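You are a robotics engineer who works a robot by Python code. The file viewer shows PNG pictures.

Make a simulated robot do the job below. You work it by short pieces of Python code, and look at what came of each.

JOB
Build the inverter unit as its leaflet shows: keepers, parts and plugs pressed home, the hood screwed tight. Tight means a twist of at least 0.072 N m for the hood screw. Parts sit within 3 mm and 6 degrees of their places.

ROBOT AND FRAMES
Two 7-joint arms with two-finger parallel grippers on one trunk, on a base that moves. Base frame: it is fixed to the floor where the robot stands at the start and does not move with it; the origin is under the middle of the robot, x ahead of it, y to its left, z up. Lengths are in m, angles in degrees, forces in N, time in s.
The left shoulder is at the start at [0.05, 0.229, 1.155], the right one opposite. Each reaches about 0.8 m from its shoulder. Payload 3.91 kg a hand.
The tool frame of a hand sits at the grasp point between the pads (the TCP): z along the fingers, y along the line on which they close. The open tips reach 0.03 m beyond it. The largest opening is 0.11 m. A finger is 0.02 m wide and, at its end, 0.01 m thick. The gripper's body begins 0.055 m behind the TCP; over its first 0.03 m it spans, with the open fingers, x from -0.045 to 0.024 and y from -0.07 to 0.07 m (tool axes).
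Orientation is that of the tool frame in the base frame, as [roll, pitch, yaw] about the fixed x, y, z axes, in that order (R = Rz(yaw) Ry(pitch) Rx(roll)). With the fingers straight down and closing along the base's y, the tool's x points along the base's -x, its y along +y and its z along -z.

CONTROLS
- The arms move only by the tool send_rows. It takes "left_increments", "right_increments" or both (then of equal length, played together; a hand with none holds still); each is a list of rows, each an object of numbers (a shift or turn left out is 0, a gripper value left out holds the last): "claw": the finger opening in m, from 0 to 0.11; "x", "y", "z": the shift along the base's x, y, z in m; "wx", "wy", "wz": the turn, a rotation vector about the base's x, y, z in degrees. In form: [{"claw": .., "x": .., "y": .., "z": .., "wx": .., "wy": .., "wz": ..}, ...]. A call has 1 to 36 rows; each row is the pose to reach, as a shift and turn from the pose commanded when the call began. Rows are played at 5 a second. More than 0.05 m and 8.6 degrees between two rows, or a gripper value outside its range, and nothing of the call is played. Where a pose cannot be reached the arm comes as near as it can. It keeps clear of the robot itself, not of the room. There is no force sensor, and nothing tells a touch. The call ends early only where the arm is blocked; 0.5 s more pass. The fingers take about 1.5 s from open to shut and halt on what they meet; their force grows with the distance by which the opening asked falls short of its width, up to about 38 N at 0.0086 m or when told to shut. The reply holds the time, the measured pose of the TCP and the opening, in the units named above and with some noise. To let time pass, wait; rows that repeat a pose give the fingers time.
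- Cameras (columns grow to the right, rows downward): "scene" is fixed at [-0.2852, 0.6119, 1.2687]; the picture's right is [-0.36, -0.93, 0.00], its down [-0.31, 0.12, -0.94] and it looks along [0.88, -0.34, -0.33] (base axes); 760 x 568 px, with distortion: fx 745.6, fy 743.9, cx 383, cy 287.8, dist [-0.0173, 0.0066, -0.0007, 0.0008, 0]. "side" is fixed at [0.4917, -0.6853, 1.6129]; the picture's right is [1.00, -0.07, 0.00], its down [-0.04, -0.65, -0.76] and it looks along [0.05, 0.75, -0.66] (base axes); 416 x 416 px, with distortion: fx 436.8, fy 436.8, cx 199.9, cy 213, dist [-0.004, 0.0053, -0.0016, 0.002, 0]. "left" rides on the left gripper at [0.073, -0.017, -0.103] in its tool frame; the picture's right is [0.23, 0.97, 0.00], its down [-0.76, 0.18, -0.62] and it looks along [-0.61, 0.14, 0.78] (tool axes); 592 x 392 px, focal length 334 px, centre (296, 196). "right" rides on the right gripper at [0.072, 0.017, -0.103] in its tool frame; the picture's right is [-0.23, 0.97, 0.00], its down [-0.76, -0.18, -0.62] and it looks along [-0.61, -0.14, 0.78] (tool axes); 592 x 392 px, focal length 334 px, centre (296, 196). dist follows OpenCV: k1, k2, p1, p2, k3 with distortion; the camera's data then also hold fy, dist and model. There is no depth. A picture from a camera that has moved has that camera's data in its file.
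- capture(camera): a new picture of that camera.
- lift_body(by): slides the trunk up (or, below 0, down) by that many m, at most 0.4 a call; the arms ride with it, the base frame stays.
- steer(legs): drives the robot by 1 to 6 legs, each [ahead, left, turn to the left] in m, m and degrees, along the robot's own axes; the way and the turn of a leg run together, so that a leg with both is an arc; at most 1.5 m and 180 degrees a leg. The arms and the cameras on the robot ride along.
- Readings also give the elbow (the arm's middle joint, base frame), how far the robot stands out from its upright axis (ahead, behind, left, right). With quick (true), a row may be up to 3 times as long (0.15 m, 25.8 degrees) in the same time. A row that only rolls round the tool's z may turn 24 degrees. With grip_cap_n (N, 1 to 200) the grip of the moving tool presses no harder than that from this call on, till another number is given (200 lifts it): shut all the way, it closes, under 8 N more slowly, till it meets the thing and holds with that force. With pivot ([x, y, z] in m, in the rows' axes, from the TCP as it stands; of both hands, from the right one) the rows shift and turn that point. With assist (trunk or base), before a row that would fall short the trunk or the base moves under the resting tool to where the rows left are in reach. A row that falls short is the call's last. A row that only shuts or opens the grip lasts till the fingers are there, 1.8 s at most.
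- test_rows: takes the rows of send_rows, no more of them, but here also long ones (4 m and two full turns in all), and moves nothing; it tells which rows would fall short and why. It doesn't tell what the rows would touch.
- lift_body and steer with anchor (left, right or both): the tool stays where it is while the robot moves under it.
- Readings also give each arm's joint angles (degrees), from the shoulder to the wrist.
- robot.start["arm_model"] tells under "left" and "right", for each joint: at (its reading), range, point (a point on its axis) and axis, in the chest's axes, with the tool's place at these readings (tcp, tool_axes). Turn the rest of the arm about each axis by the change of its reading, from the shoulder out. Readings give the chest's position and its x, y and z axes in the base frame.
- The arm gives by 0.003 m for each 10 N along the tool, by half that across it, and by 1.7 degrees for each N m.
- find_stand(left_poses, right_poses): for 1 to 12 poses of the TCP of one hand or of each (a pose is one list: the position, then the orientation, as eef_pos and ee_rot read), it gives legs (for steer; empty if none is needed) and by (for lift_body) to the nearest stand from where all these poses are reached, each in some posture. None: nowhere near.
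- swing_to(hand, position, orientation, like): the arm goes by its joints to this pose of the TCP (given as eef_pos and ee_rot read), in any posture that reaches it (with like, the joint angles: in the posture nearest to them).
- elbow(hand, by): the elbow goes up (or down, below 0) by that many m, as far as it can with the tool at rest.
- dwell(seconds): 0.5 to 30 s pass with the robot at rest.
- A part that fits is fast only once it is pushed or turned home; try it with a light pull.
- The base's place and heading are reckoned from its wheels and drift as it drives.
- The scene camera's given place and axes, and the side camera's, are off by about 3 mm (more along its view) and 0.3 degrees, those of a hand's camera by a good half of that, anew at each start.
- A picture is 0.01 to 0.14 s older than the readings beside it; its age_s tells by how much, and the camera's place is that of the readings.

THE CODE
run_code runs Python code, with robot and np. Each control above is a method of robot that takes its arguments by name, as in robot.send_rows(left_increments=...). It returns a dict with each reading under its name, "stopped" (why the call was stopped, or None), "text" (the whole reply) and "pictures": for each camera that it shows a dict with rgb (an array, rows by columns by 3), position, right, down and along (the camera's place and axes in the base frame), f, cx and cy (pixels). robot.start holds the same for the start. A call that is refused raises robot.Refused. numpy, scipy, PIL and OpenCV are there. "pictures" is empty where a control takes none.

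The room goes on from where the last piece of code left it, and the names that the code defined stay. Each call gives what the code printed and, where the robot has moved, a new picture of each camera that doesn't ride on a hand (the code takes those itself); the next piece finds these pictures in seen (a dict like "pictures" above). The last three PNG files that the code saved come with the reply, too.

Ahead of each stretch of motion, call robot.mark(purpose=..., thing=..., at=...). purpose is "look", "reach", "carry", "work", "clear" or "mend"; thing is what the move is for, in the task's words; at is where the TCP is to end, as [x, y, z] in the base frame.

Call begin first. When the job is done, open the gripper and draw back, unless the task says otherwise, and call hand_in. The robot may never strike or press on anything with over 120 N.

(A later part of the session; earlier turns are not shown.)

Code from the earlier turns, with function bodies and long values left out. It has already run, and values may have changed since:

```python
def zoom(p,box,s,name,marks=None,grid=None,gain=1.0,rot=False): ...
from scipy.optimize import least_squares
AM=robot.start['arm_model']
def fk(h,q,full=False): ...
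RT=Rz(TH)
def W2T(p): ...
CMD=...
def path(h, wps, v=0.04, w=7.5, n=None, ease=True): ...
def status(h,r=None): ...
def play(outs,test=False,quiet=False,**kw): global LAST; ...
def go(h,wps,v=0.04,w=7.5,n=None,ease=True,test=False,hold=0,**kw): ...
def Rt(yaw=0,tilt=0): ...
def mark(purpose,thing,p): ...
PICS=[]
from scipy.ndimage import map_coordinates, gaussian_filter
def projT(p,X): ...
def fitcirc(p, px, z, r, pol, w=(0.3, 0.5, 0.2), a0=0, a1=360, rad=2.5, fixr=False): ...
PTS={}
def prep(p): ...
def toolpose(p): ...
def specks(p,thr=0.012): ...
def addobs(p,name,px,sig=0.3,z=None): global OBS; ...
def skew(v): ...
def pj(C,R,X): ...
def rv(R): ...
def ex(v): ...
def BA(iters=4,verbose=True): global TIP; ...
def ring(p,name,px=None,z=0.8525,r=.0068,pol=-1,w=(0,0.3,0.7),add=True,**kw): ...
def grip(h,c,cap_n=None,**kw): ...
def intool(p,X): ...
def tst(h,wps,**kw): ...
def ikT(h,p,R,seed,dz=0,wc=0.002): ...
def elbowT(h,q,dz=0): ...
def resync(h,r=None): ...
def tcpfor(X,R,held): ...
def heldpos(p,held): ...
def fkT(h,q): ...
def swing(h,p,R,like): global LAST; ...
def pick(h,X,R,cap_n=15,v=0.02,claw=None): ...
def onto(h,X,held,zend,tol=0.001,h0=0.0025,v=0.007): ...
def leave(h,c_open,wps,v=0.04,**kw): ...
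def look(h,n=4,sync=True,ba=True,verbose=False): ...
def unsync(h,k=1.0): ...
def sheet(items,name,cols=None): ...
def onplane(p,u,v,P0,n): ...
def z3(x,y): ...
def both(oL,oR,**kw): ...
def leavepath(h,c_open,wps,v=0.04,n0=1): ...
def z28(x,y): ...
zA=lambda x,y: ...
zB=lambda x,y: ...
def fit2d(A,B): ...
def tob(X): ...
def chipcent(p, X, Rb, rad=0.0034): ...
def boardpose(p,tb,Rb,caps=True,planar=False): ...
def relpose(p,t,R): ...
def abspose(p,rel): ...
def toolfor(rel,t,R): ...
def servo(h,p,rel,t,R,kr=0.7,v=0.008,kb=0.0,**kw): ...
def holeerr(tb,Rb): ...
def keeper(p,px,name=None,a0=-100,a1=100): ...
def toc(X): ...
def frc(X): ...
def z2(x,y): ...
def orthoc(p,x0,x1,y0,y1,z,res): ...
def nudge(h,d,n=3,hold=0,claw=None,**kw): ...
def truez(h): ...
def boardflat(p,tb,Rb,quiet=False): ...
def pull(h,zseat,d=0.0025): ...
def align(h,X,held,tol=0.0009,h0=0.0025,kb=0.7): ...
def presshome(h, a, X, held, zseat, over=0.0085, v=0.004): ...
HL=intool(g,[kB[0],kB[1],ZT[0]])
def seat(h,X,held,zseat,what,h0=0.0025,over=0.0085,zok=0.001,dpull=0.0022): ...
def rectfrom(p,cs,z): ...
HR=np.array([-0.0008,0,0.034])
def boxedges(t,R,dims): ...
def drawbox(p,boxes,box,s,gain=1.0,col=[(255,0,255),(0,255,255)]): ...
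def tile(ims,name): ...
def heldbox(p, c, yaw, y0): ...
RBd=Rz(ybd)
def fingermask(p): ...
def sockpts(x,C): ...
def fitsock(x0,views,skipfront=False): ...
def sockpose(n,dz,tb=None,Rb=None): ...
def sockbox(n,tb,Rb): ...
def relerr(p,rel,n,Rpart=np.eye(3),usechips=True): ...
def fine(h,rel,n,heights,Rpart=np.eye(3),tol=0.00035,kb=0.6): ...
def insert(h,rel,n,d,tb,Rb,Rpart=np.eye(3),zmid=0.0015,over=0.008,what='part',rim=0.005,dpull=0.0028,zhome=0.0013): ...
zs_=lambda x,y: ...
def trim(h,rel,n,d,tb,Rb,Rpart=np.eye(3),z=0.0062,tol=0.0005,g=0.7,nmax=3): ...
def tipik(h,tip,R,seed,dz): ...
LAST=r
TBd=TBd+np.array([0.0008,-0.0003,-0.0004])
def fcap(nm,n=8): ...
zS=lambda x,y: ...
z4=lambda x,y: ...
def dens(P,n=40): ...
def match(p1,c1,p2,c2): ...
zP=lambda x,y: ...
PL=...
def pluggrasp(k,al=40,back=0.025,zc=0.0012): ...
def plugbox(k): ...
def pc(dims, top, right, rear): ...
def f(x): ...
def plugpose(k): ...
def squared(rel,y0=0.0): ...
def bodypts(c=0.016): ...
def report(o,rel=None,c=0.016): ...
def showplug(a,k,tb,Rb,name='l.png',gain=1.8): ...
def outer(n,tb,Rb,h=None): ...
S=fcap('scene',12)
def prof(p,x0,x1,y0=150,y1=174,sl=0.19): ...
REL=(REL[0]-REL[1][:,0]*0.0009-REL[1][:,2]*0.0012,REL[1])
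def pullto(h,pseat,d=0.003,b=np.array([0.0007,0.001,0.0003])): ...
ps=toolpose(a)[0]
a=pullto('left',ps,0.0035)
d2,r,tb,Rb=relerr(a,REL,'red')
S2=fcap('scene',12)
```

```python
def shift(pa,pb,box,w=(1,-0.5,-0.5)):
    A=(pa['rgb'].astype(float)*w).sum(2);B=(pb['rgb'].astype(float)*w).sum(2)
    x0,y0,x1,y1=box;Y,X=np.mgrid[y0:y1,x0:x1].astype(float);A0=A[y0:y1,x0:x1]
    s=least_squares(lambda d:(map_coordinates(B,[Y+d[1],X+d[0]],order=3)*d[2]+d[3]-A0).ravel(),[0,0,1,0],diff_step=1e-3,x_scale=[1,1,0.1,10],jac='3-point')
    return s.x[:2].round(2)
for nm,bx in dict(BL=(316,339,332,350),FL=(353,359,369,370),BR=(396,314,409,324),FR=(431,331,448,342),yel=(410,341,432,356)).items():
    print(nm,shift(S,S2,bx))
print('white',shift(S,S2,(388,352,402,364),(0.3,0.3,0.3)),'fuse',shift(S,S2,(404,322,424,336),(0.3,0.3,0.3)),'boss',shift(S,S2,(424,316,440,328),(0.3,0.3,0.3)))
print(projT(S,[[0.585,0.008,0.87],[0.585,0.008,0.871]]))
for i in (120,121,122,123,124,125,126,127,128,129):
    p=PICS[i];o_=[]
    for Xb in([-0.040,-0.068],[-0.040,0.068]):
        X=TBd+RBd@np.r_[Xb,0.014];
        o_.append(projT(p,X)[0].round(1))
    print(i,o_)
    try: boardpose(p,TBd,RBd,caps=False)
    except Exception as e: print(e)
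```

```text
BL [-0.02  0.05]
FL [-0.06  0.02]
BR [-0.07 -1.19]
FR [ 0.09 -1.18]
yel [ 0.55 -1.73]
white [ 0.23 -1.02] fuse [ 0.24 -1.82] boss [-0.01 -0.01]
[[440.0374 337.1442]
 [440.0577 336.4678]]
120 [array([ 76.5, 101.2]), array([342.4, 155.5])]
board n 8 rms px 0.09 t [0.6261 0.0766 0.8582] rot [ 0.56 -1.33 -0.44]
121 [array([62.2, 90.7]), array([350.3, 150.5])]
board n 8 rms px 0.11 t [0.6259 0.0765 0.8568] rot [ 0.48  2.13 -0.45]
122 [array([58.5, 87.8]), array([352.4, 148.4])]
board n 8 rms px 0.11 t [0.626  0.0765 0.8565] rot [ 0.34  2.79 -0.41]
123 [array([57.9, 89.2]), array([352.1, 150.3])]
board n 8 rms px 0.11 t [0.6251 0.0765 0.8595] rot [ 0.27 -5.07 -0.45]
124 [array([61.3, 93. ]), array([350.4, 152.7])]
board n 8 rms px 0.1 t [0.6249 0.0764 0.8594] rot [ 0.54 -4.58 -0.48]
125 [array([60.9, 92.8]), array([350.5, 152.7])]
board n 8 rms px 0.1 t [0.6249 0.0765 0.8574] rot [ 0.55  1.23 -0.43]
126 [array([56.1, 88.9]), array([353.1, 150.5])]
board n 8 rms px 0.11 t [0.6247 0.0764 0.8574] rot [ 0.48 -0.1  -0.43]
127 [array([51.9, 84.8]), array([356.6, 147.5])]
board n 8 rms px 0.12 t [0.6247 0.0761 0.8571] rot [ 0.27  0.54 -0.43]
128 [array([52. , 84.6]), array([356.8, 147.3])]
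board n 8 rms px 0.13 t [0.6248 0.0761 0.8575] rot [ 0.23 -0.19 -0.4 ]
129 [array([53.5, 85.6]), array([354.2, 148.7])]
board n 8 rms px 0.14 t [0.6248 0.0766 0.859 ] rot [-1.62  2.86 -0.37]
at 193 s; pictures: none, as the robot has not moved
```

```python
print('red base',shift(S,S2,(372,366,392,374)),'ycap',shift(S,S2,(338,352,356,365),(0.5,0.5,-0.5)),'corner FL',shift(S,S2,(348,372,372,383),(0,1,0)),'corner BL',shift(S,S2,(311,350,320,360),(0,1,0)),'corner FR',shift(S,S2,(442,342,453,350),(-0.5,1,-0.5)))
for p in PICS[36:78]:
    tp,R=toolpose(p);h=p['h'];print(p['id'],h,'t',p['read']['t'],tp.round(4),'d',((tp-W2T(p['cmd'][0]))*1000).round(1),'w',p['read'][h+'_grip_width'])
```

```text
red base [ 0.36 -0.46] ycap [0.2  0.02] corner FL [0.15 0.09] corner BL [0.12 0.3 ] corner FR [ 0.56 -2.13]
36 left t 74.1 [0.6579 0.1047 0.8976] d [ 0.2 -0.2  0.4] w 0.0417
37 right t 77.6 [ 0.7514 -0.1974  0.873 ] d [-0.2  0.8 -0.5] w 0.0128
38 left t 77.6 [0.5605 0.3584 0.9164] d [-1.9 -0.6  1.4] w 0.0282
39 left t 81.5 [0.5624 0.3589 0.8732] d [-0.1  0.  -0.3] w 0.0125
40 right t 81.5 [0.6651 0.0092 0.923 ] d [ 0.4  0.9 -1.1] w 0.0127
41 right t 82.6 [0.6665 0.008  0.9029] d [ 1.9 -0.3  0.4] w 0.0127
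42 right t 83.3 [0.6645 0.0086 0.9017] d [-0.1  0.4  0.2] w 0.0127
43 right t 84.2 [0.6649 0.0083 0.8925] d [0.3 0.1 2.5] w 0.0127
44 right t 85.5 [0.6647 0.0088 0.8916] d [-0.   0.6  6.8] w 0.0127
45 right t 86.2 [0.6648 0.0088 0.8916] d [  0.2   0.  -12.4] w 0.0127
46 right t 86.8 [0.6637 0.0075 0.894 ] d [-1.  -1.2  2.2] w 0.0205
47 right t 90.8 [ 0.6273 -0.5061  0.9297] d [-0.1 -0.8 -0.3] w 0.0276
48 left t 90.8 [0.584  0.1451 0.9222] d [-1.9  0.4  0.1] w 0.0125
49 left t 91.7 [0.5872 0.1448 0.9041] d [1.3 0.  1.5] w 0.0125
50 left t 93.5 [0.5856 0.1454 0.8921] d [-0.2  0.6  9.3] w 0.0125
51 left t 94.4 [0.5862 0.1455 0.892 ] d [  0.7   0.2 -11.6] w 0.0125
52 right t 96.9 [ 0.6299 -0.5042  0.8729] d [ 1.7  1.  -0.5] w 0.0276
53 left t 96.9 [ 0.7797 -0.0307  0.9122] d [0.5 0.6 2.2] w 0.028
54 right t 98.7 [ 0.6299 -0.5043  0.8729] d [ 0.1 -0.1  0. ] w 0.0127
55 left t 98.7 [ 0.7803 -0.0307  0.873 ] d [ 1.   0.4 -0.4] w 0.013
56 right t 101.7 [ 0.5999 -0.2191  0.9611] d [-0.1  0.9  1.1] w 0.0127
57 left t 101.7 [0.6656 0.1446 0.9214] d [-0.7  0.7 -0.4] w 0.013
58 left t 102.5 [0.6667 0.1442 0.9021] d [ 0.4  0.2 -0.2] w 0.013
59 left t 104.1 [0.6662 0.1447 0.8915] d [-0.1  0.7  9. ] w 0.013
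60 left t 105.0 [0.6663 0.1445 0.8916] d [  0.3  -0.1 -10.8] w 0.013
61 left t 108.2 [0.809  0.0136 0.9265] d [-0.5 -0.9  1.5] w 0.032
62 right t 108.2 [0.5882 0.01   0.9222] d [2.5 1.6 0.2] w 0.0127
63 right t 109.1 [0.5877 0.0079 0.9021] d [ 1.9 -0.6 -0.4] w 0.0127
64 right t 109.6 [0.5855 0.0099 0.9011] d [-0.3  1.4 -0.4] w 0.0127
65 right t 111.2 [0.5859 0.0087 0.8915] d [0.1 0.2 8.8] w 0.0127
66 right t 112.3 [0.5856 0.0082 0.8946] d [-0.1 -0.5 -7.4] w 0.0127
67 right t 113.3 [0.5857 0.0088 0.9052] d [0.1 0.4 0.2] w 0.0127
68 right t 115.5 [0.5858 0.0085 0.8912] d [0.1 0.  9.5] w 0.0126
69 right t 116.6 [0.5855 0.0081 0.8933] d [ -0.1  -0.4 -10.6] w 0.0126
70 right t 118.1 [0.5848 0.0072 0.9047] d [-0.8 -1.1  0.7] w 0.0126
71 right t 120.5 [0.586  0.0087 0.8912] d [ 0.2  0.3 10.5] w 0.0127
72 right t 121.4 [0.5861 0.0087 0.8909] d [  0.3   0.  -13.9] w 0.0126
73 right t 125.0 [ 0.6169 -0.4164  0.9254] d [0.9 1.2 0.4] w 0.035
74 left t 125.0 [0.8105 0.016  0.8795] d [ 0.7  1.9 -0.4] w 0.032
75 right t 126.5 [ 0.6216 -0.417   0.8782] d [ 0.7  0.6 -0.8] w 0.035
76 right t 127.3 [ 0.6216 -0.4171  0.8783] d [0.2 0.1 0.2] w 0.0229
77 left t 127.3 [0.8105 0.016  0.8795] d [0.2 0.2 0.2] w 0.0157
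at 193 s; pictures: none, as the robot has not moved
```

```python
def ktop(p,Xb,z0=0.8695):
    X=TBd+RBd@np.r_[Xb,0];X[2]=z0
    az=np.degrees(np.arctan2(*(X-W2T(p['position']))[1::-1]))
    f=fitcirc(p,projT(p,X)[0],z0,0.007,-1,w=(1,-0.7,-0.7),a0=az-85,a1=az+85,fixr=True,rad=4)
    f=fitcirc(p,f[0],z0,0.007,-1,w=(1,-0.7,-0.7),a0=az-85,a1=az+85,fixr=True)
    return f
for i in [113,114]+list(range(120,130)):
    p=PICS[i];f=ktop(p,[-0.04,-0.068]);g=ktop(p,[-0.04,0.068]) if i>=120 else ktop(p,[0.04,-0.068])
    print(i,'FR',(f[1][:2]*1000).round(2),round(f[3],2),'other',(g[1][:2]*1000).round(2),round(g[3],2),'cam',W2T(p['position']).round(3))
sheet([(PICS[i],(405,135,470,200),6) for i in(117,)]+[(PICS[i],(25,55,95,125),5.5) for i in(128,129)],'l.png')
```

```text
113 FR [584.93   7.7 ] 0.1 other [666.01   6.81] 0.27 cam [0.608 0.096 0.999]
114 FR [584.85   7.57] 0.09 other [666.02   6.79] 0.33 cam [0.609 0.096 1.   ]
120 FR [584.55   7.86] 0.2 other [585.84 144.42] 0.27 cam [0.648 0.097 1.039]
121 FR [583.96   6.55] 0.16 other [586.09 144.55] 0.21 cam [0.647 0.097 1.026]
122 FR [584.28   7.71] 0.23 other [586.1  144.52] 0.2 cam [0.648 0.097 1.022]
123 FR [584.47   7.72] 0.16 other [586.21 144.53] 0.21 cam [0.646 0.097 1.023]
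124 FR [584.55   7.62] 0.11 other [586.07 144.48] 0.29 cam [0.645 0.097 1.025]
125 FR [584.56   7.59] 0.13 other [586.09 144.61] 0.31 cam [0.645 0.097 1.025]
126 FR [584.39   7.85] 0.16 other [586.12 144.49] 0.2 cam [0.646 0.096 1.021]
127 FR [584.24   7.54] 0.16 other [585.98 144.5 ] 0.2 cam [0.646 0.096 1.017]
128 FR [584.21   7.48] 0.15 other [585.92 144.56] 0.31 cam [0.646 0.096 1.017]
129 FR [583.05   6.  ] 0.15 other [585.99 144.85] 0.16 cam [0.644 0.097 1.02 ]
at 193 s; pictures: l.png
```

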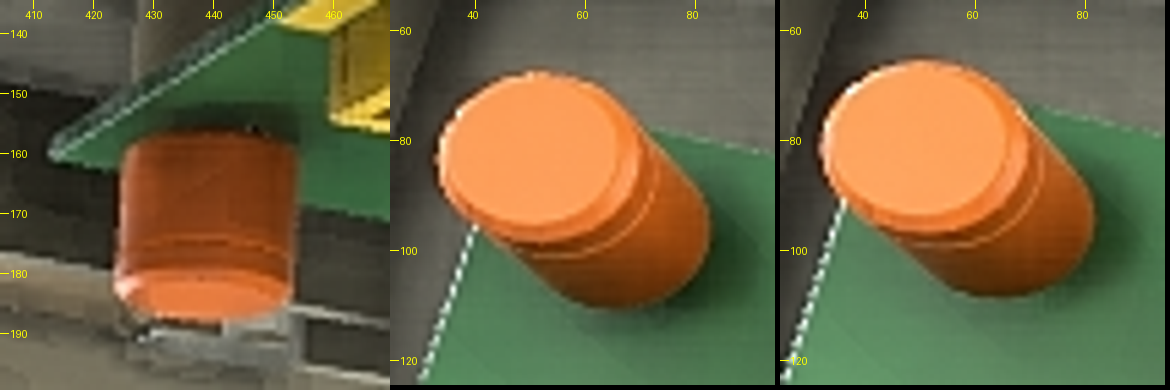

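```python
mark('mend','red plug',ps)
unsync('left');p0=W2T(CMD['left'][0]);print(p0,ps)
go('left',[([0.6122,0.1126,0.8925],None,None),([0.6112,0.1126,0.8835],None,None)],n=5,ease=False)
a=look('left');d,r,tb,Rb=relerr(a,REL,'red')
print(ktop(a,[-0.04,-0.068])[1],ktop(a,[-0.04,0.068])[1])
S3=fcap('scene',12)
for nm,bx in dict(BL=(316,339,332,350),FL=(353,359,369,370),BR=(396,314,409,324),FR=(431,331,448,342),yel=(410,341,432,356),red=(372,366,392,374)).items():
    print(nm,shift(S,S3,bx))
showplug(a,'red',tb,Rb,gain=2.0)
```

```text
[0.6127 0.1125 0.8971] [0.6134 0.1135 0.8939]
left t=194.0 meas(T)=[0.6133 0.1132 0.8928] cmd(T)=[0.6112 0.1126 0.8835] err_mm=[2.1 0.6 9.3] rot_err=[-0.18  0.8  -0.04] grip=0.0149 q=[67.1, 24.1, -94.6, 72.5, 112.1, -104.5, 49.4] chestz=1.2316
pic 130 left specks (41, 34, array([ 0.2, -0.1])) tool(T) [0.6137 0.1138 0.8935] -cmd [ 2.5  1.2 10. ] bias [ 2.5  1.2 10. ] rot-cmd [-0.14  0.8  -0.07] ZT 0.8398
  red: off mm [-0.15  0.12  0.12] rot [-0.14  0.8  -0.25] (board [-1.2   0.84  0.3 ])
[0.5843 0.0076 0.8695] [0.5861 0.1446 0.8695]
BL [-0.01  0.1 ]
FL [-0.01  0.08]
BR [ 0.04 -0.02]
FR [0.01 0.04]
yel [0.61 0.35]
red [0.69 0.58]
at 194 s; pictures: scene, side, l.png
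```

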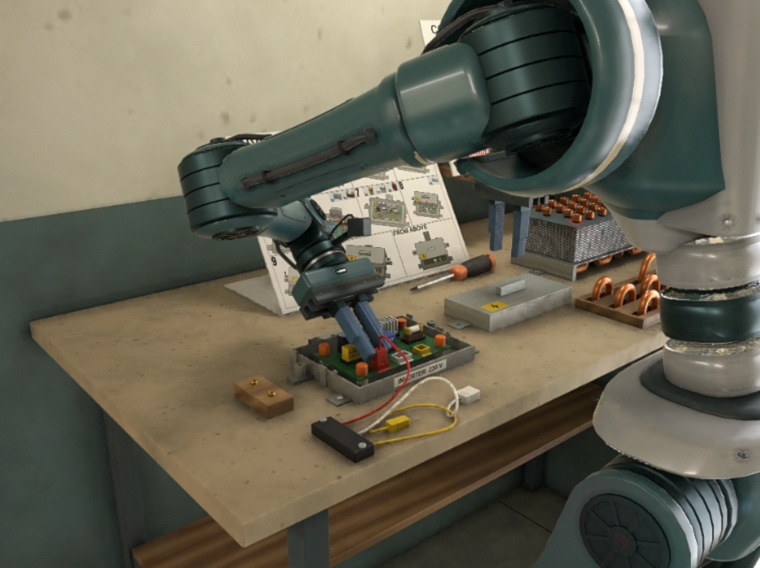

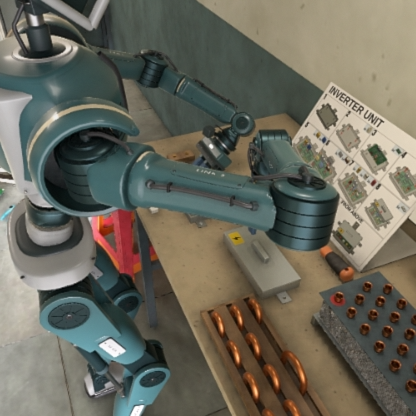

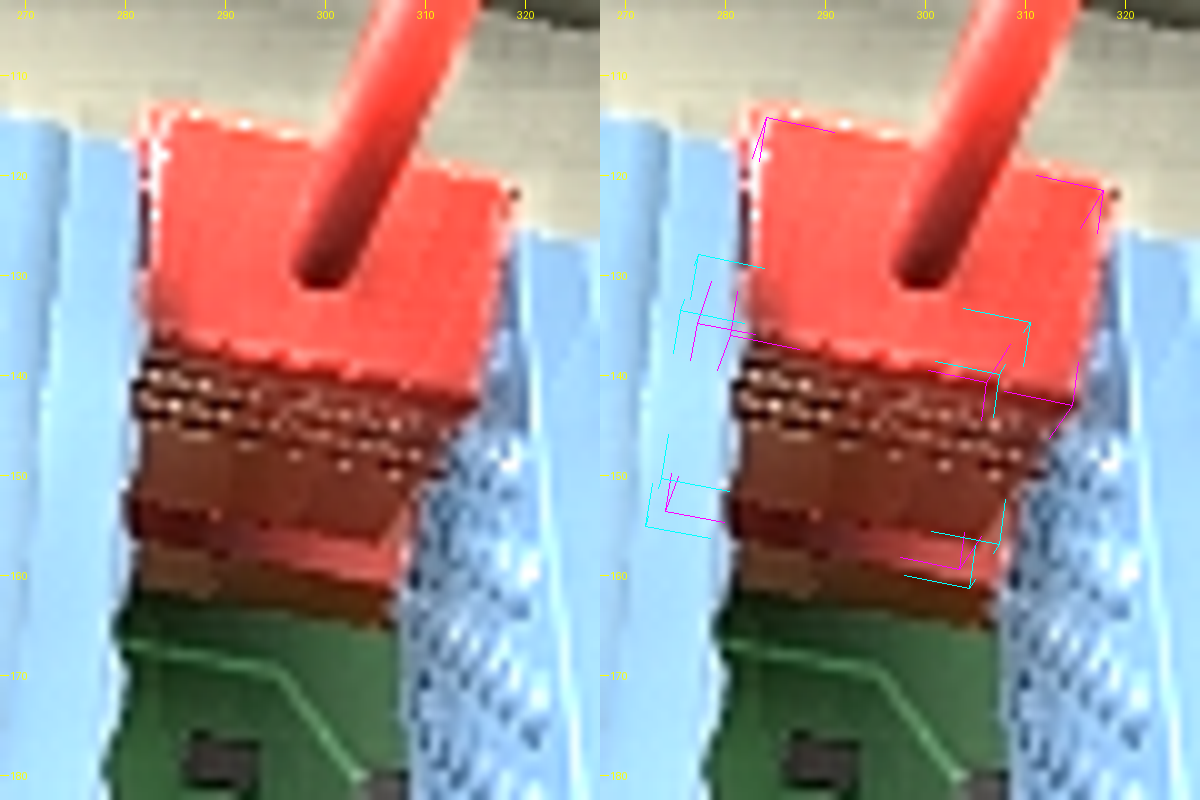

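```python
PL['white']=dict(c=[0.4784,0.0672],psi=-87.8,dims=(0.0101,0.0183,0.025),z=0.8451)
PL['yellow']=dict(c=[0.4812,0.1787],psi=-95,dims=(0.0101,0.0112,0.025),z=0.8451)
drawbox(S3,[plugbox('white'),plugbox('yellow')],(330,320,500,460),6,gain=1.1).save('s.png')
drawbox(PICS[118],[plugbox('white')],(170,0,300,130),6).save('l2.png')
drawbox(PICS[120],[plugbox('white'),plugbox('yellow')],(200,0,520,130),3.5).save('l.png')
```

```text
at 194 s; pictures: s.png, l2.png, l.png
```

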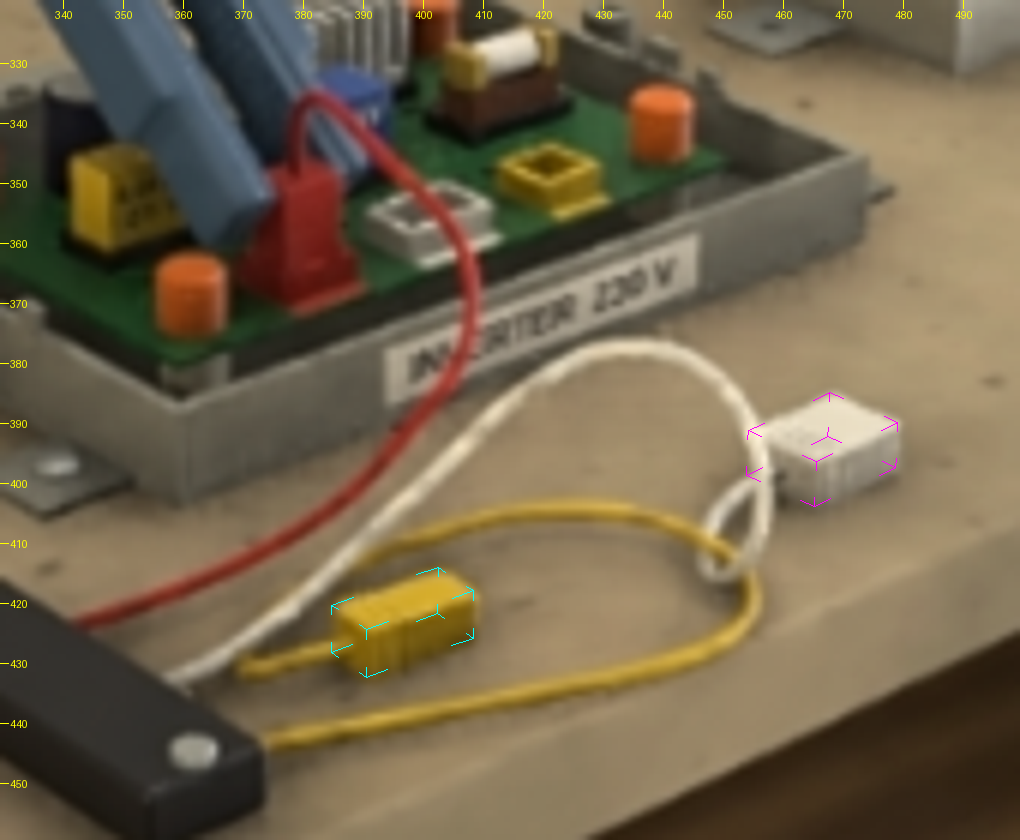

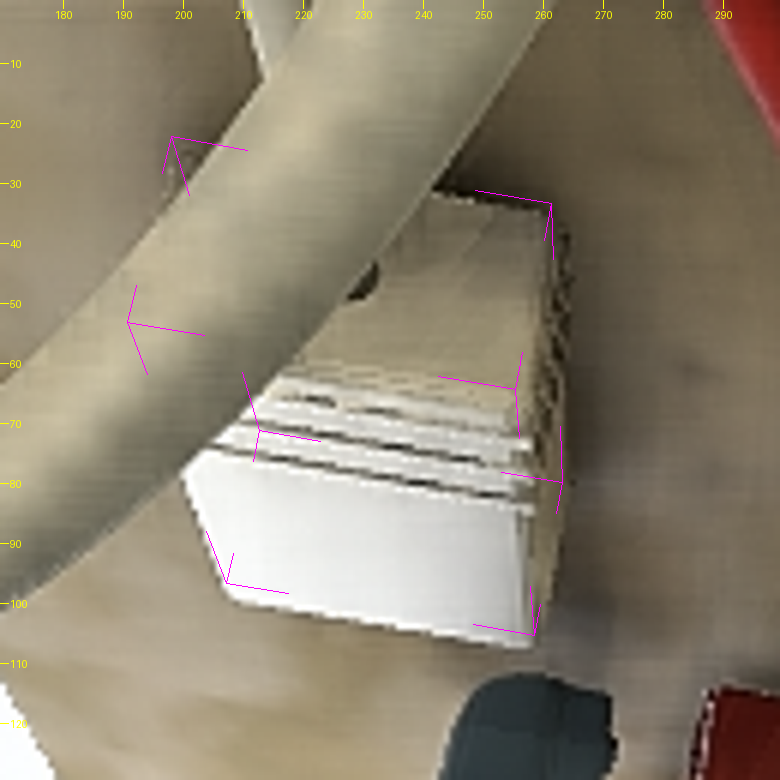

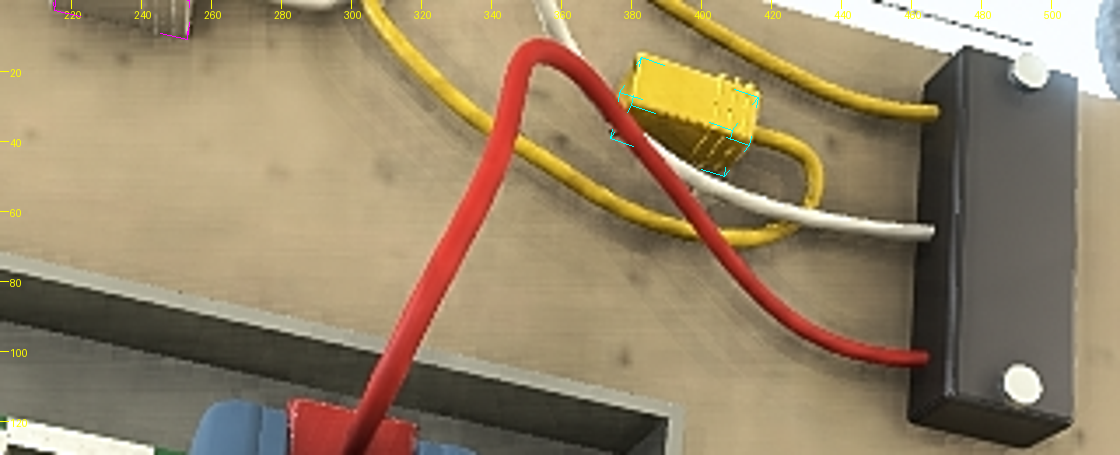

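```python
for i in (45,72):
    R_=RT.T@toolpose(PICS[i])[1];print(i,np.degrees(np.arctan2(-R_[1,0],-R_[0,0])),R_[:,2].round(3),PICS[i]['read']['right_joint angles'])
mark('clear','red plug',[0.635,0.114,0.935])
unsync('left')
o=path('left',[([0.6127,0.1126,0.8930],None,None)],n=2,ease=False);o.append((o[-1][0],o[-1][1],0.023))
play({'left':o})
G,Rg=pluggrasp('white',back=0.0245,zc=0.0012);print(G)
p0=W2T(CMD['left'][0])
oL=path('left',[(p0+[0.012,0,0.018],None,None),([0.615,0.112,0.95],Rt(-10,-40),0.025),([0.55,0.095,0.962],Rt(-50,-5),0.027),(G+[0.004,0,0.06],Rt(-84,35),0.027),(G+[0,0,0.034],Rg,0.027)],v=0.035)
report(oL,c=0.027);play({'left':oL},test=True)
```

```text
45 -89.77719231730741 [ 0.01   0.005 -1.   ] [108.3, 9.0, -110.0, 96.7, -73.7, 71.4, -7.9]
72 -179.98813603051602 [ 0.    -0.001 -1.   ] [111.9, 8.6, -109.7, 111.5, -74.5, 67.8, 96.4]
left t=195.0 meas(T)=[0.612  0.1156 0.8935] cmd(T)=[0.6127 0.1126 0.893 ] err_mm=[-0.7  3.   0.5] rot_err=[ 0.32 -0.01 -0.05] grip=0.0227 q=[67.3, 24.8, -94.6, 74.2, 111.6, -103.9, 50.6] chestz=1.2323
[0.4775 0.0908 0.8705]
tcp [0.62  0.113 0.902] body [0.692 0.167 0.903] tips [0.604 0.136 0.875] cam [0.654 0.109 1.01 ]
tcp [0.624 0.113 0.924] body [0.697 0.164 0.928] tips [0.61  0.137 0.896] cam [0.652 0.108 1.033]
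tcp [0.618 0.112 0.945] body [0.695 0.157 0.955] tips [0.609 0.137 0.916] cam [0.637 0.107 1.056]
tcp [0.612 0.112 0.952] body [0.692 0.151 0.967] tips [0.607 0.137 0.921] cam [0.622 0.108 1.064]
tcp [0.605 0.11  0.954] body [0.687 0.143 0.973] tips [0.604 0.134 0.923] cam [0.607 0.11  1.067]
tcp [0.598 0.108 0.957] body [0.68  0.135 0.98 ] tips [0.601 0.131 0.925] cam [0.592 0.113 1.069]
tcp [0.59  0.105 0.959] body [0.672 0.126 0.987] tips [0.597 0.126 0.926] cam [0.577 0.115 1.07 ]
tcp [0.581 0.102 0.96 ] body [0.663 0.117 0.993] tips [0.592 0.121 0.927] cam [0.562 0.118 1.07 ]
tcp [0.572 0.1   0.961] body [0.653 0.109 0.999] tips [0.586 0.116 0.928] cam [0.547 0.121 1.069]
tcp [0.563 0.097 0.962] body [0.641 0.101 1.005] tips [0.581 0.111 0.93 ] cam [0.533 0.126 1.067]
tcp [0.554 0.096 0.962] body [0.63  0.095 1.01 ] tips [0.575 0.106 0.931] cam [0.52  0.131 1.064]
tcp [0.545 0.095 0.962] body [0.618 0.091 1.014] tips [0.569 0.102 0.931] cam [0.509 0.139 1.059]
tcp [0.536 0.094 0.961] body [0.569 0.147 1.013] tips [0.55  0.113 0.93 ] cam [0.484 0.172 1.052]
tcp [0.526 0.093 0.959] body [0.561 0.148 1.008] tips [0.543 0.109 0.927] cam [0.478 0.182 1.041]
tcp [0.516 0.092 0.956] body [0.554 0.149 1.001] tips [0.535 0.104 0.923] cam [0.472 0.191 1.029]
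tcp [0.507 0.092 0.952] body [0.547 0.149 0.994] tips [0.527 0.099 0.919] cam [0.467 0.199 1.015]
tcp [0.498 0.091 0.947] body [0.54  0.149 0.986] tips [0.52  0.095 0.915] cam [0.464 0.206 0.999]
tcp [0.49  0.091 0.941] body [0.535 0.149 0.976] tips [0.513 0.09  0.909] cam [0.463 0.212 0.982]
tcp [0.483 0.091 0.933] body [0.532 0.148 0.965] tips [0.507 0.086 0.902] cam [0.464 0.216 0.963]
tcp [0.479 0.091 0.915] body [0.53  0.147 0.944] tips [0.503 0.082 0.886] cam [0.468 0.219 0.935]
tcp [0.477 0.091 0.904] body [0.42  0.142 0.931] tips [0.464 0.079 0.875] cam [0.442 0.219 0.92 ]
left hand would fall short: row 16, 17, 18, 19, 20 (row 16: joint 4 at its end (1 is at the shoulder); short by 0.006 m and 3.0 degrees; another posture of the arm reaches the last pose; with assist the robot looks for a place from which the rows are in reach)
at 195 s; pictures: scene, side
```

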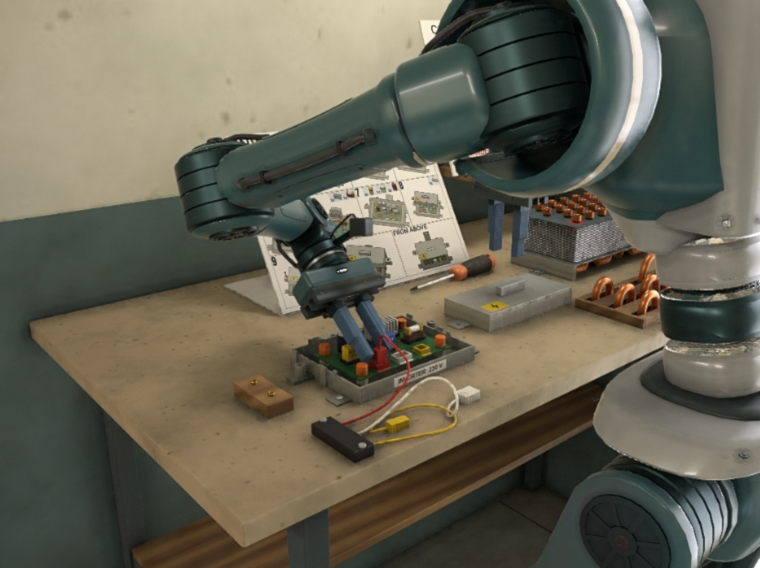

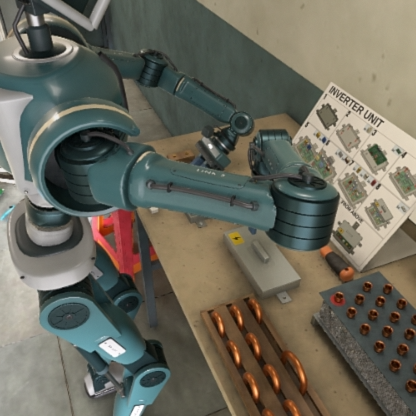

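```python
print([(j['range']) for j in AM['left']['joints']] if 'joints' in AM['left'] else AM['left'])
C=np.array(LAST['chest axes']).T;c=np.array(LAST['chest position']);print('shoulder',W2T(C@fk('left',LAST['left_joint angles'],True)[2][1]+c),W2T(c))
qg=[36.6, 52.5, -81.3, 128.0, 59.8, -45.6, -25.6];qi=LAST['left_joint angles']
Gw,Rw_=pluggrasp('white',back=0.0245);Gy,Ry2=pluggrasp('yellow',back=0.0245)
poses=dict(w=(Gw,Rw_,qg),wup=(Gw+[0,0,0.04],Rw_,qg),y=(Gy,Ry2,qg),yup=(Gy+[0,0,0.04],Ry2,qg),iw=(*toolfor(REL,*sockpose('white',0)),qi),iy=(*toolfor(REL,*sockpose('yellow',0)),qi))
for du,dv,dz in((0,0,0),(0,0,0.045),(0.05,0,0),(0.05,0,0.045),(0.08,0,0),(0.08,0,0.03),(0.05,-0.05,0),(0.06,0.05,0)):
    print('base back',du,'right',dv,'up',dz)
    for k,(p,R,sd) in poses.items():
        r_=ikT('left',p+[du,dv,0],R,sd,dz);print('  ',k,*[np.round(x,3) if np.ndim(x)==0 else np.round(x,0) for x in r_])
```

```text
{'at': [34.07, 119.67, -14.34, 123.99, 123.03, -94.19, 22.66], 'range': [[-66.0, 170.0], [-23.0, 147.0], [-147.0, 147.0], [2.0, 144.0], [-164.0, 164.0], [-115.0, 115.0], [-172.0, 172.0]], 'point': [[0.05, 0.1646, 0.0], [0.05, 0.229, 0.0], [0.0242, 0.3098, 0.0381], [-0.0175, 0.5008, 0.1344], [0.0766, 0.4797, 0.1523], [0.2643, 0.4014, 0.1672], [0.2643, 0.4014, 0.1122]], 'axis': [[0.0, -1.0, 0.0], [0.8283, 0.0, 0.5603], [0.2773, -0.8689, -0.41], [0.2666, 0.4795, -0.8361], [-0.9204, 0.3841, -0.0731], [-0.3851, -0.9229, -0.0001], [-0.0002, 0.0, 1.0]], 'slides': [False, False, False, False, False, False, False], 'tcp': [0.2644, 0.4014, -0.0228], 'tool_axes': [[-1.0, -0.0001, -0.0002], [-0.0001, 1.0, 0.0], [0.0002, 0.0, -1.0]]}
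shoulder [0.3052 0.2123 1.2323] [ 0.2565 -0.017   1.2323]
base back 0 right 0 up 0
   w [ 11.  62. -60. 134.  56. -45. -31.] 0.0 0.004 9.657
   wup [ 15.  65. -59. 141.  59. -49. -26.] 0.0 0.006 3.369
   y [  5.  81. -52. 127.  95. -39. -73.] 0.0 0.002 16.991
   yup [  9.  87. -51. 133.  99. -40. -71.] 0.0 0.003 11.287
   iw [  72.   18. -103.   70.  119.  -99.   50.] 0.0 0.005 16.041
   iy [  71.   13. -101.   66.  119.  -99.   52.] 0.0 0.005 15.837
base back 0 right 0 up 0.045
   w [  7.  58. -61. 126.  56. -42. -37.] 0.0 0.002 17.515
   wup [ 10.  61. -60. 134.  56. -45. -31.] 0.0 0.003 10.491
   y [  2.  74. -52. 120.  93. -39. -77.] 0.0 0.001 24.321
   yup [  5.  80. -52. 126.  95. -39. -74.] 0.0 0.001 17.76
   iw [  66.   15. -101.   62.  114.  -98.   46.] 0.0 0.005 16.607
   iy [  65.   10. -100.   58.  113.  -99.   48.] 0.0 0.005 16.191
base back 0.05 right 0 up 0
   w [ 18.  58. -59. 127.  66. -49. -36.] 0.0 0.002 16.73
   wup [ 24.  61. -59. 133.  68. -51. -31.] 0.0 0.003 11.009
   y [  6.  72. -42. 120.  96. -51. -72.] 0.0 0.001 24.283
   yup [  8.  77. -39. 125.  99. -52. -69.] 0.0 0.001 18.971
   iw [  72.   10. -102.   52.  118. -105.   41.] 0.0 0.007 9.746
   iy [  71.    5. -100.   47.  117. -106.   42.] 0.0 0.009 8.978
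base back 0.05 right 0 up 0.045
   w [ 13.  54. -59. 120.  65. -46. -42.] 0.0 0.001 24.076
   wup [ 17.  58. -59. 126.  66. -48. -37.] 0.0 0.002 17.501
   y [  5.  67. -44. 113.  93. -50. -77.] 0.0 0.0 31.249
   yup [  6.  72. -43. 119.  95. -51. -73.] 0.0 0.0 25.006
   iw [  66.    6. -100.   41.  112. -105.   35.] 0.0 0.009 9.723
   iy [  65.   -0.  -97.   35.  110. -106.   36.] 0.0 0.012 8.541
base back 0.08 right 0 up 0
   w [ 22.  56. -59. 122.  70. -50. -39.] 0.0 0.001 21.552
   wup [ 28.  59. -60. 128.  73. -52. -34.] 0.0 0.002 16.111
   y [ 11.  67. -42. 115.  96. -56. -73.] 0.0 0.0 29.246
   yup [ 13.  72. -40. 120.  99. -58. -69.] 0.0 0.0 24.123
   iw [  71.    3. -101.   36.  115. -111.   33.] 0.0 0.013 4.345
   iy [  70.   -4.  -97.   27.  111. -112.   33.] 0.0 0.021 2.648
base back 0.08 right 0 up 0.03
   w [ 19.  53. -58. 118.  69. -49. -43.] 0.0 0.001 26.166
   wup [ 24.  56. -59. 124.  71. -51. -38.] 0.0 0.001 20.114
   y [  9.  64. -43. 110.  94. -55. -76.] 0.0 0.0 33.656
   yup [ 11.  69. -42. 116.  96. -57. -72.] 0.0 0.0 27.883
   iw [  66.   -2.  -96.   24.  107. -112.   27.] 0.0 0.023 3.477
   iy [  65.  -12.  -84.   10.   93. -114.   23.] 0.001 0.367 1.24
base back 0.05 right -0.05 up 0
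   w [ 22.  49. -64. 126.  57. -53. -27.] 0.0 0.002 17.586
   wup [ 29.  51. -66. 132.  59. -55. -20.] 0.0 0.003 11.92
   y [ 15.  66. -52. 123.  85. -51. -60.] 0.0 0.001 21.377
   yup [ 19.  70. -51. 128.  88. -53. -56.] 0.0 0.002 15.928
   iw [  70.    2. -100.   44.  117. -107.   43.] 0.0 0.009 8.461
   iy [  69.   -5.  -97.   36.  114. -108.   42.] 0.0 0.014 6.777
base back 0.06 right 0.05 up 0
   w [ 15.  66. -53. 125.  78. -46. -49.] 0.0 0.002 19.182
   wup [ 18.  69. -52. 130.  81. -48. -44.] 0.0 0.003 13.612
   y [ -3.  75. -31. 114. 104. -55. -84.] 0.0 0.001 30.311
   yup [ -2.  82. -29. 119. 110. -54. -82.] 0.0 0.001 25.222
   iw [  73.   16. -105.   52.  118. -106.   36.] 0.0 0.007 8.763
   iy [  72.   11. -103.   49.  118. -107.   38.] 0.0 0.008 8.477
at 195 s; pictures: none, as the robot has not moved
```

```python
print(PICS[72]['read']['chest position'],PICS[45]['read']['chest position'],LAST['chest position'])
qr=[108.3, 9.0, -110.0, 96.7, -73.7, 71.4, -7.9]
for nm,X in dict(FR=[0.586,0.0087,0.891],BR=[0.6648,0.0088,0.891],hood=[0.65,0.076,0.90]).items():
    for dz in(0,0.04):
        for yw in(-90,-180,0):
            q=np.array(qr,float);q[6]=-90-yw
            r_=ikT('right',X,Rt(yw,0),q,dz);print(nm,dz,yw,*[np.round(x,3) if np.ndim(x)==0 else np.round(x,0) for x in r_])
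print(HR,HL,[ (k,PTS[k].round(4)) for k in PTS if k[0]!='#'])
```

```text
[0.2491, 0.0673, 1.0794] [0.2488, 0.0678, 1.0796] [0.2481, 0.0674, 1.2323]
FR 0 -90 [  77.   10. -106.  104. -107.   76.    8.] 0.0 0.002 33.36
FR 0 -180 [  77.   11. -105.  104. -107.   77.   98.] 0.0 0.002 33.539
FR 0 0 [  78.   10. -106.  104. -107.   76.  -82.] 0.0 0.002 33.286
FR 0.04 -90 [  71.   10. -106.  100. -113.   75.    6.] 0.0 0.002 33.155
FR 0.04 -180 [  70.   10. -105.  100. -113.   76.   96.] 0.0 0.002 33.36
FR 0.04 0 [  71.   10. -107.  100. -113.   75.  -84.] 0.0 0.002 33.046
BR 0 -90 [  78.    9. -103.   89. -102.   75.   -7.] 0.0 0.002 32.457
BR 0 -180 [  77.    9. -102.   89. -103.   75.   83.] 0.0 0.002 32.491
BR 0 0 [  78.    9. -103.   89. -102.   75.  -97.] 0.0 0.002 32.372
BR 0.04 -90 [  72.    9. -102.   85. -107.   74.   -9.] 0.0 0.002 31.604
BR 0.04 -180 [  71.    9. -102.   85. -108.   74.   81.] 0.0 0.002 31.643
BR 0.04 0 [  72.    8. -103.   85. -107.   73.  -99.] 0.0 0.002 31.481
hood 0 -90 [  77.   -2. -101.   81. -101.   77.   -4.] 0.0 0.003 21.011
hood 0 -180 [  77.   -2. -101.   81. -101.   77.   86.] 0.0 0.003 21.034
hood 0 0 [  77.   -2. -102.   81. -101.   77.  -94.] 0.0 0.003 20.963
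hood 0.04 -90 [  71.   -3. -101.   77. -106.   76.   -6.] 0.0 0.003 20.3
hood 0.04 -180 [  71.   -3. -101.   77. -107.   76.   83.] 0.0 0.003 20.33
hood 0.04 0 [  71.   -3. -102.   77. -106.   76.  -96.] 0.0 0.003 20.225
[-0.0008  0.      0.034 ] [-0.     -0.0002  0.0338] [('bossL', array([0.6532, 0.1918, 0.8619])), ('sp1', array([0.616 , 0.369 , 0.8519])), ('sp3', array([0.7336, 0.2472, 0.8519])), ('keepA', array([0.5628, 0.3587, 0.8517])), ('pinFL', array([0.5859, 0.1444, 0.8669])), ('pinBL', array([0.666 , 0.1438, 0.8666])), ('pinFR', array([0.585 , 0.0084, 0.8666])), ('pinBR', array([0.6651, 0.0078, 0.8668])), ('bossR', array([ 0.6513, -0.04  ,  0.8618])), ('sp4', array([ 0.8645, -0.4152,  0.8521])), ('hBR', array([0.8893, 0.1645, 0.8411])), ('hBL', array([0.884 , 0.3004, 0.8409])), ('hFR', array([0.8094, 0.1613, 0.8409])), ('hFL', array([0.8041, 0.2972, 0.8409])), ('c1', array([0.8789, 0.2502, 0.866 ])), ('c2', array([0.8783, 0.2723, 0.8655])), ('bBR', array([0.8993, 0.1534, 0.8425]))]
at 195 s; pictures: none, as the robot has not moved
```

```python
def lift(by,**kw):
    global LAST
    z0=LAST['chest position'][2]
    r=robot.lift_body(by=by,**kw);LAST=r
    for h in('left','right'):
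        if kw.get('anchor') not in(h,'both'):
            unsync(h);CMD[h][0]=CMD[h][0]+[0,0,r['chest position'][2]-z0]
        print(status(h))
    if r['stopped']: print('STOPPED',r['stopped'])
    return r
mark('clear','red plug',W2T(CMD['left'][0])+[0,0,0.04])
r=lift(0.04)
a=look('left',sync=False);zoom(a,(0,0,592,392),2,'l.png')
p0=W2T(CMD['left'][0])
oL=path('left',[(p0+[0.002,0,0.014],Rt(-5,-45),0.025),([0.55,0.098,0.958],Rt(-50,-5),0.027),(G+[0.006,0,0.06],Rt(-84,35),0.027),(G+[0,0,0.036],Rg,0.027)],v=0.035)
report(oL,c=0.027);play({'left':oL},test=True)
```

```text
left t=196.1 meas(T)=[0.6113 0.1141 0.932 ] cmd(T)=[0.6127 0.1126 0.9324] err_mm=[-1.4  1.5 -0.4] rot_err=[ 0.32 -0.01 -0.05] grip=0.0227 q=[68.0, 24.7, -95.8, 74.3, 112.4, -103.2, 50.3] chestz=1.2717
right t=196.1 meas(T)=[ 0.6498 -0.1981  1.0048] cmd(T)=[ 0.6507 -0.1979  1.0053] err_mm=[-0.9 -0.1 -0.5] rot_err=[ 0.   0.1 -0.2] grip=0.0339 q=[93.6, 47.8, -109.1, 116.7, -95.1, 74.3, -20.4] chestz=1.2717
pic 131 left specks (72, 53, array([ 0.2, -0.1])) tool(T) [0.6118 0.1143 0.9328] -cmd [-0.9  1.7  0.4] bias [-0.9  1.7  0.4] rot-cmd [ 0.3  -0.08 -0.04] ZT 0.8399
tcp [0.614 0.113 0.938] body [0.687 0.165 0.941] tips [0.599 0.137 0.911] cam [0.644 0.109 1.047]
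tcp [0.615 0.113 0.947] body [0.691 0.16  0.955] tips [0.604 0.137 0.918] cam [0.636 0.108 1.058]
tcp [0.612 0.112 0.95 ] body [0.692 0.153 0.962] tips [0.606 0.136 0.92 ] cam [0.626 0.11  1.062]
tcp [0.608 0.111 0.952] body [0.689 0.145 0.968] tips [0.605 0.134 0.921] cam [0.613 0.112 1.065]
tcp [0.601 0.109 0.954] body [0.684 0.137 0.975] tips [0.603 0.131 0.922] cam [0.598 0.115 1.067]
tcp [0.593 0.107 0.955] body [0.676 0.129 0.981] tips [0.599 0.128 0.922] cam [0.583 0.117 1.067]
tcp [0.583 0.105 0.956] body [0.666 0.121 0.988] tips [0.593 0.124 0.923] cam [0.566 0.121 1.067]
tcp [0.574 0.103 0.957] body [0.655 0.113 0.994] tips [0.587 0.119 0.924] cam [0.55  0.124 1.066]
tcp [0.564 0.101 0.958] body [0.643 0.105 1.   ] tips [0.581 0.115 0.925] cam [0.535 0.128 1.063]
tcp [0.555 0.099 0.958] body [0.631 0.099 1.006] tips [0.576 0.11  0.927] cam [0.521 0.133 1.06 ]
tcp [0.547 0.098 0.958] body [0.62  0.094 1.01 ] tips [0.57  0.105 0.927] cam [0.51  0.14  1.056]
tcp [0.538 0.096 0.957] body [0.571 0.15  1.01 ] tips [0.552 0.116 0.926] cam [0.486 0.173 1.049]
tcp [0.529 0.095 0.956] body [0.564 0.15  1.005] tips [0.545 0.111 0.924] cam [0.48  0.183 1.038]
tcp [0.52  0.094 0.953] body [0.557 0.15  0.999] tips [0.539 0.106 0.921] cam [0.475 0.192 1.027]
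tcp [0.511 0.093 0.95 ] body [0.551 0.15  0.992] tips [0.531 0.101 0.917] cam [0.471 0.199 1.013]
tcp [0.502 0.092 0.945] body [0.545 0.149 0.984] tips [0.524 0.095 0.913] cam [0.468 0.206 0.998]
tcp [0.494 0.091 0.94 ] body [0.539 0.149 0.975] tips [0.517 0.09  0.908] cam [0.467 0.212 0.981]
tcp [0.486 0.091 0.933] body [0.534 0.148 0.965] tips [0.51  0.086 0.902] cam [0.467 0.216 0.963]
tcp [0.48  0.091 0.917] body [0.531 0.147 0.945] tips [0.504 0.082 0.887] cam [0.469 0.219 0.936]
tcp [0.477 0.091 0.906] body [0.42  0.142 0.933] tips [0.464 0.079 0.877] cam [0.442 0.219 0.922]
every row is in reach
at 196 s; pictures: scene, side, l.png
```

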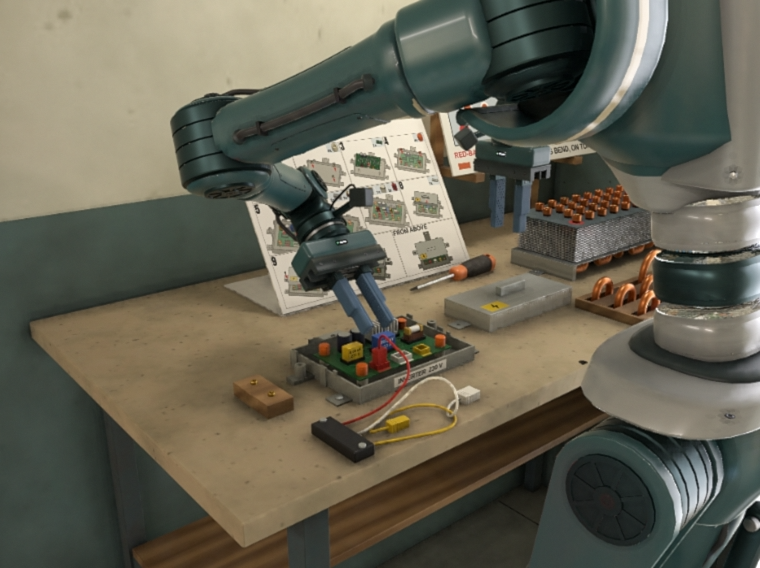

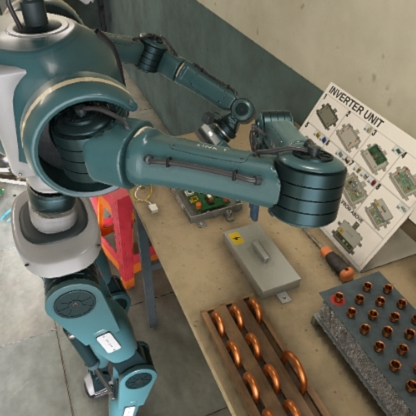

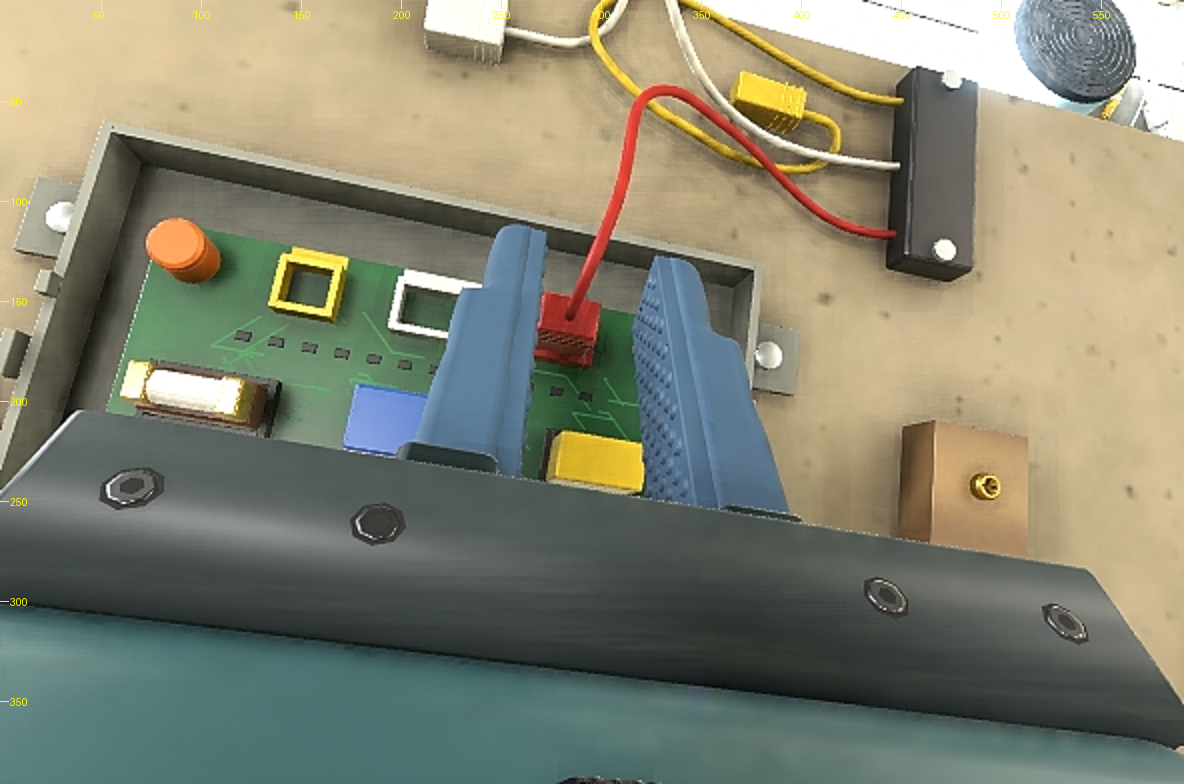

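```python
print(LAST['text'])
mark('reach','white plug',G)
play({'left':oL})
aW=look('left')
drawbox(aW,[plugbox('white')],(0,0,592,392),2).save('l.png')
```

```text
t: 196.1
left_eef_pos: [0.5408, 0.3069, 0.932]
left_ee_rot: [179.5, -50.0, -161.2]
left_grip_width: 0.0227
left_joint angles: [68.0, 24.7, -95.8, 74.3, 112.4, -103.2, 50.3]
left_elbow: [0.437, 0.4943, 1.1601]
right_eef_pos: [0.6789, 0.0243, 1.0048]
right_ee_rot: [-179.9, 0.0, 108.8]
right_grip_width: 0.0339
right_joint angles: [93.6, 47.8, -109.1, 116.7, -95.1, 74.3, -20.4]
right_elbow: [0.6537, -0.2626, 1.2782]
trunk travel left (down, up): [-0.491, 0.012]
robot x, y, heading: [0.2462, 0.0695, 19.3]
stands out: [0.558, 0.295, 0.406, 0.512]
chest position: [0.2481, 0.0669, 1.2717]
chest axes: [[0.9436, 0.3312, -0.0002], [-0.3312, 0.9436, 0.0], [0.0002, 0.0, 1.0]]
left t=200.6 meas(T)=[0.4778 0.0924 0.9081] cmd(T)=[0.4775 0.0908 0.9065] err_mm=[0.3 1.6 1.6] rot_err=[ 0.21 -0.15  0.13] grip=0.0276 q=[59.5, 63.2, -114.6, 134.2, 44.3, -27.2, -5.9] chestz=1.2713
pic 132 left specks (3, 2, array([0., 0.])) tool(T) [0.4775 0.0927 0.9079] -cmd [0.  1.9 1.4] bias [0.  1.9 1.4] rot-cmd [ 0.19 -0.15  0.06] ZT 0.8398
at 201 s; pictures: scene, side, l.png
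```

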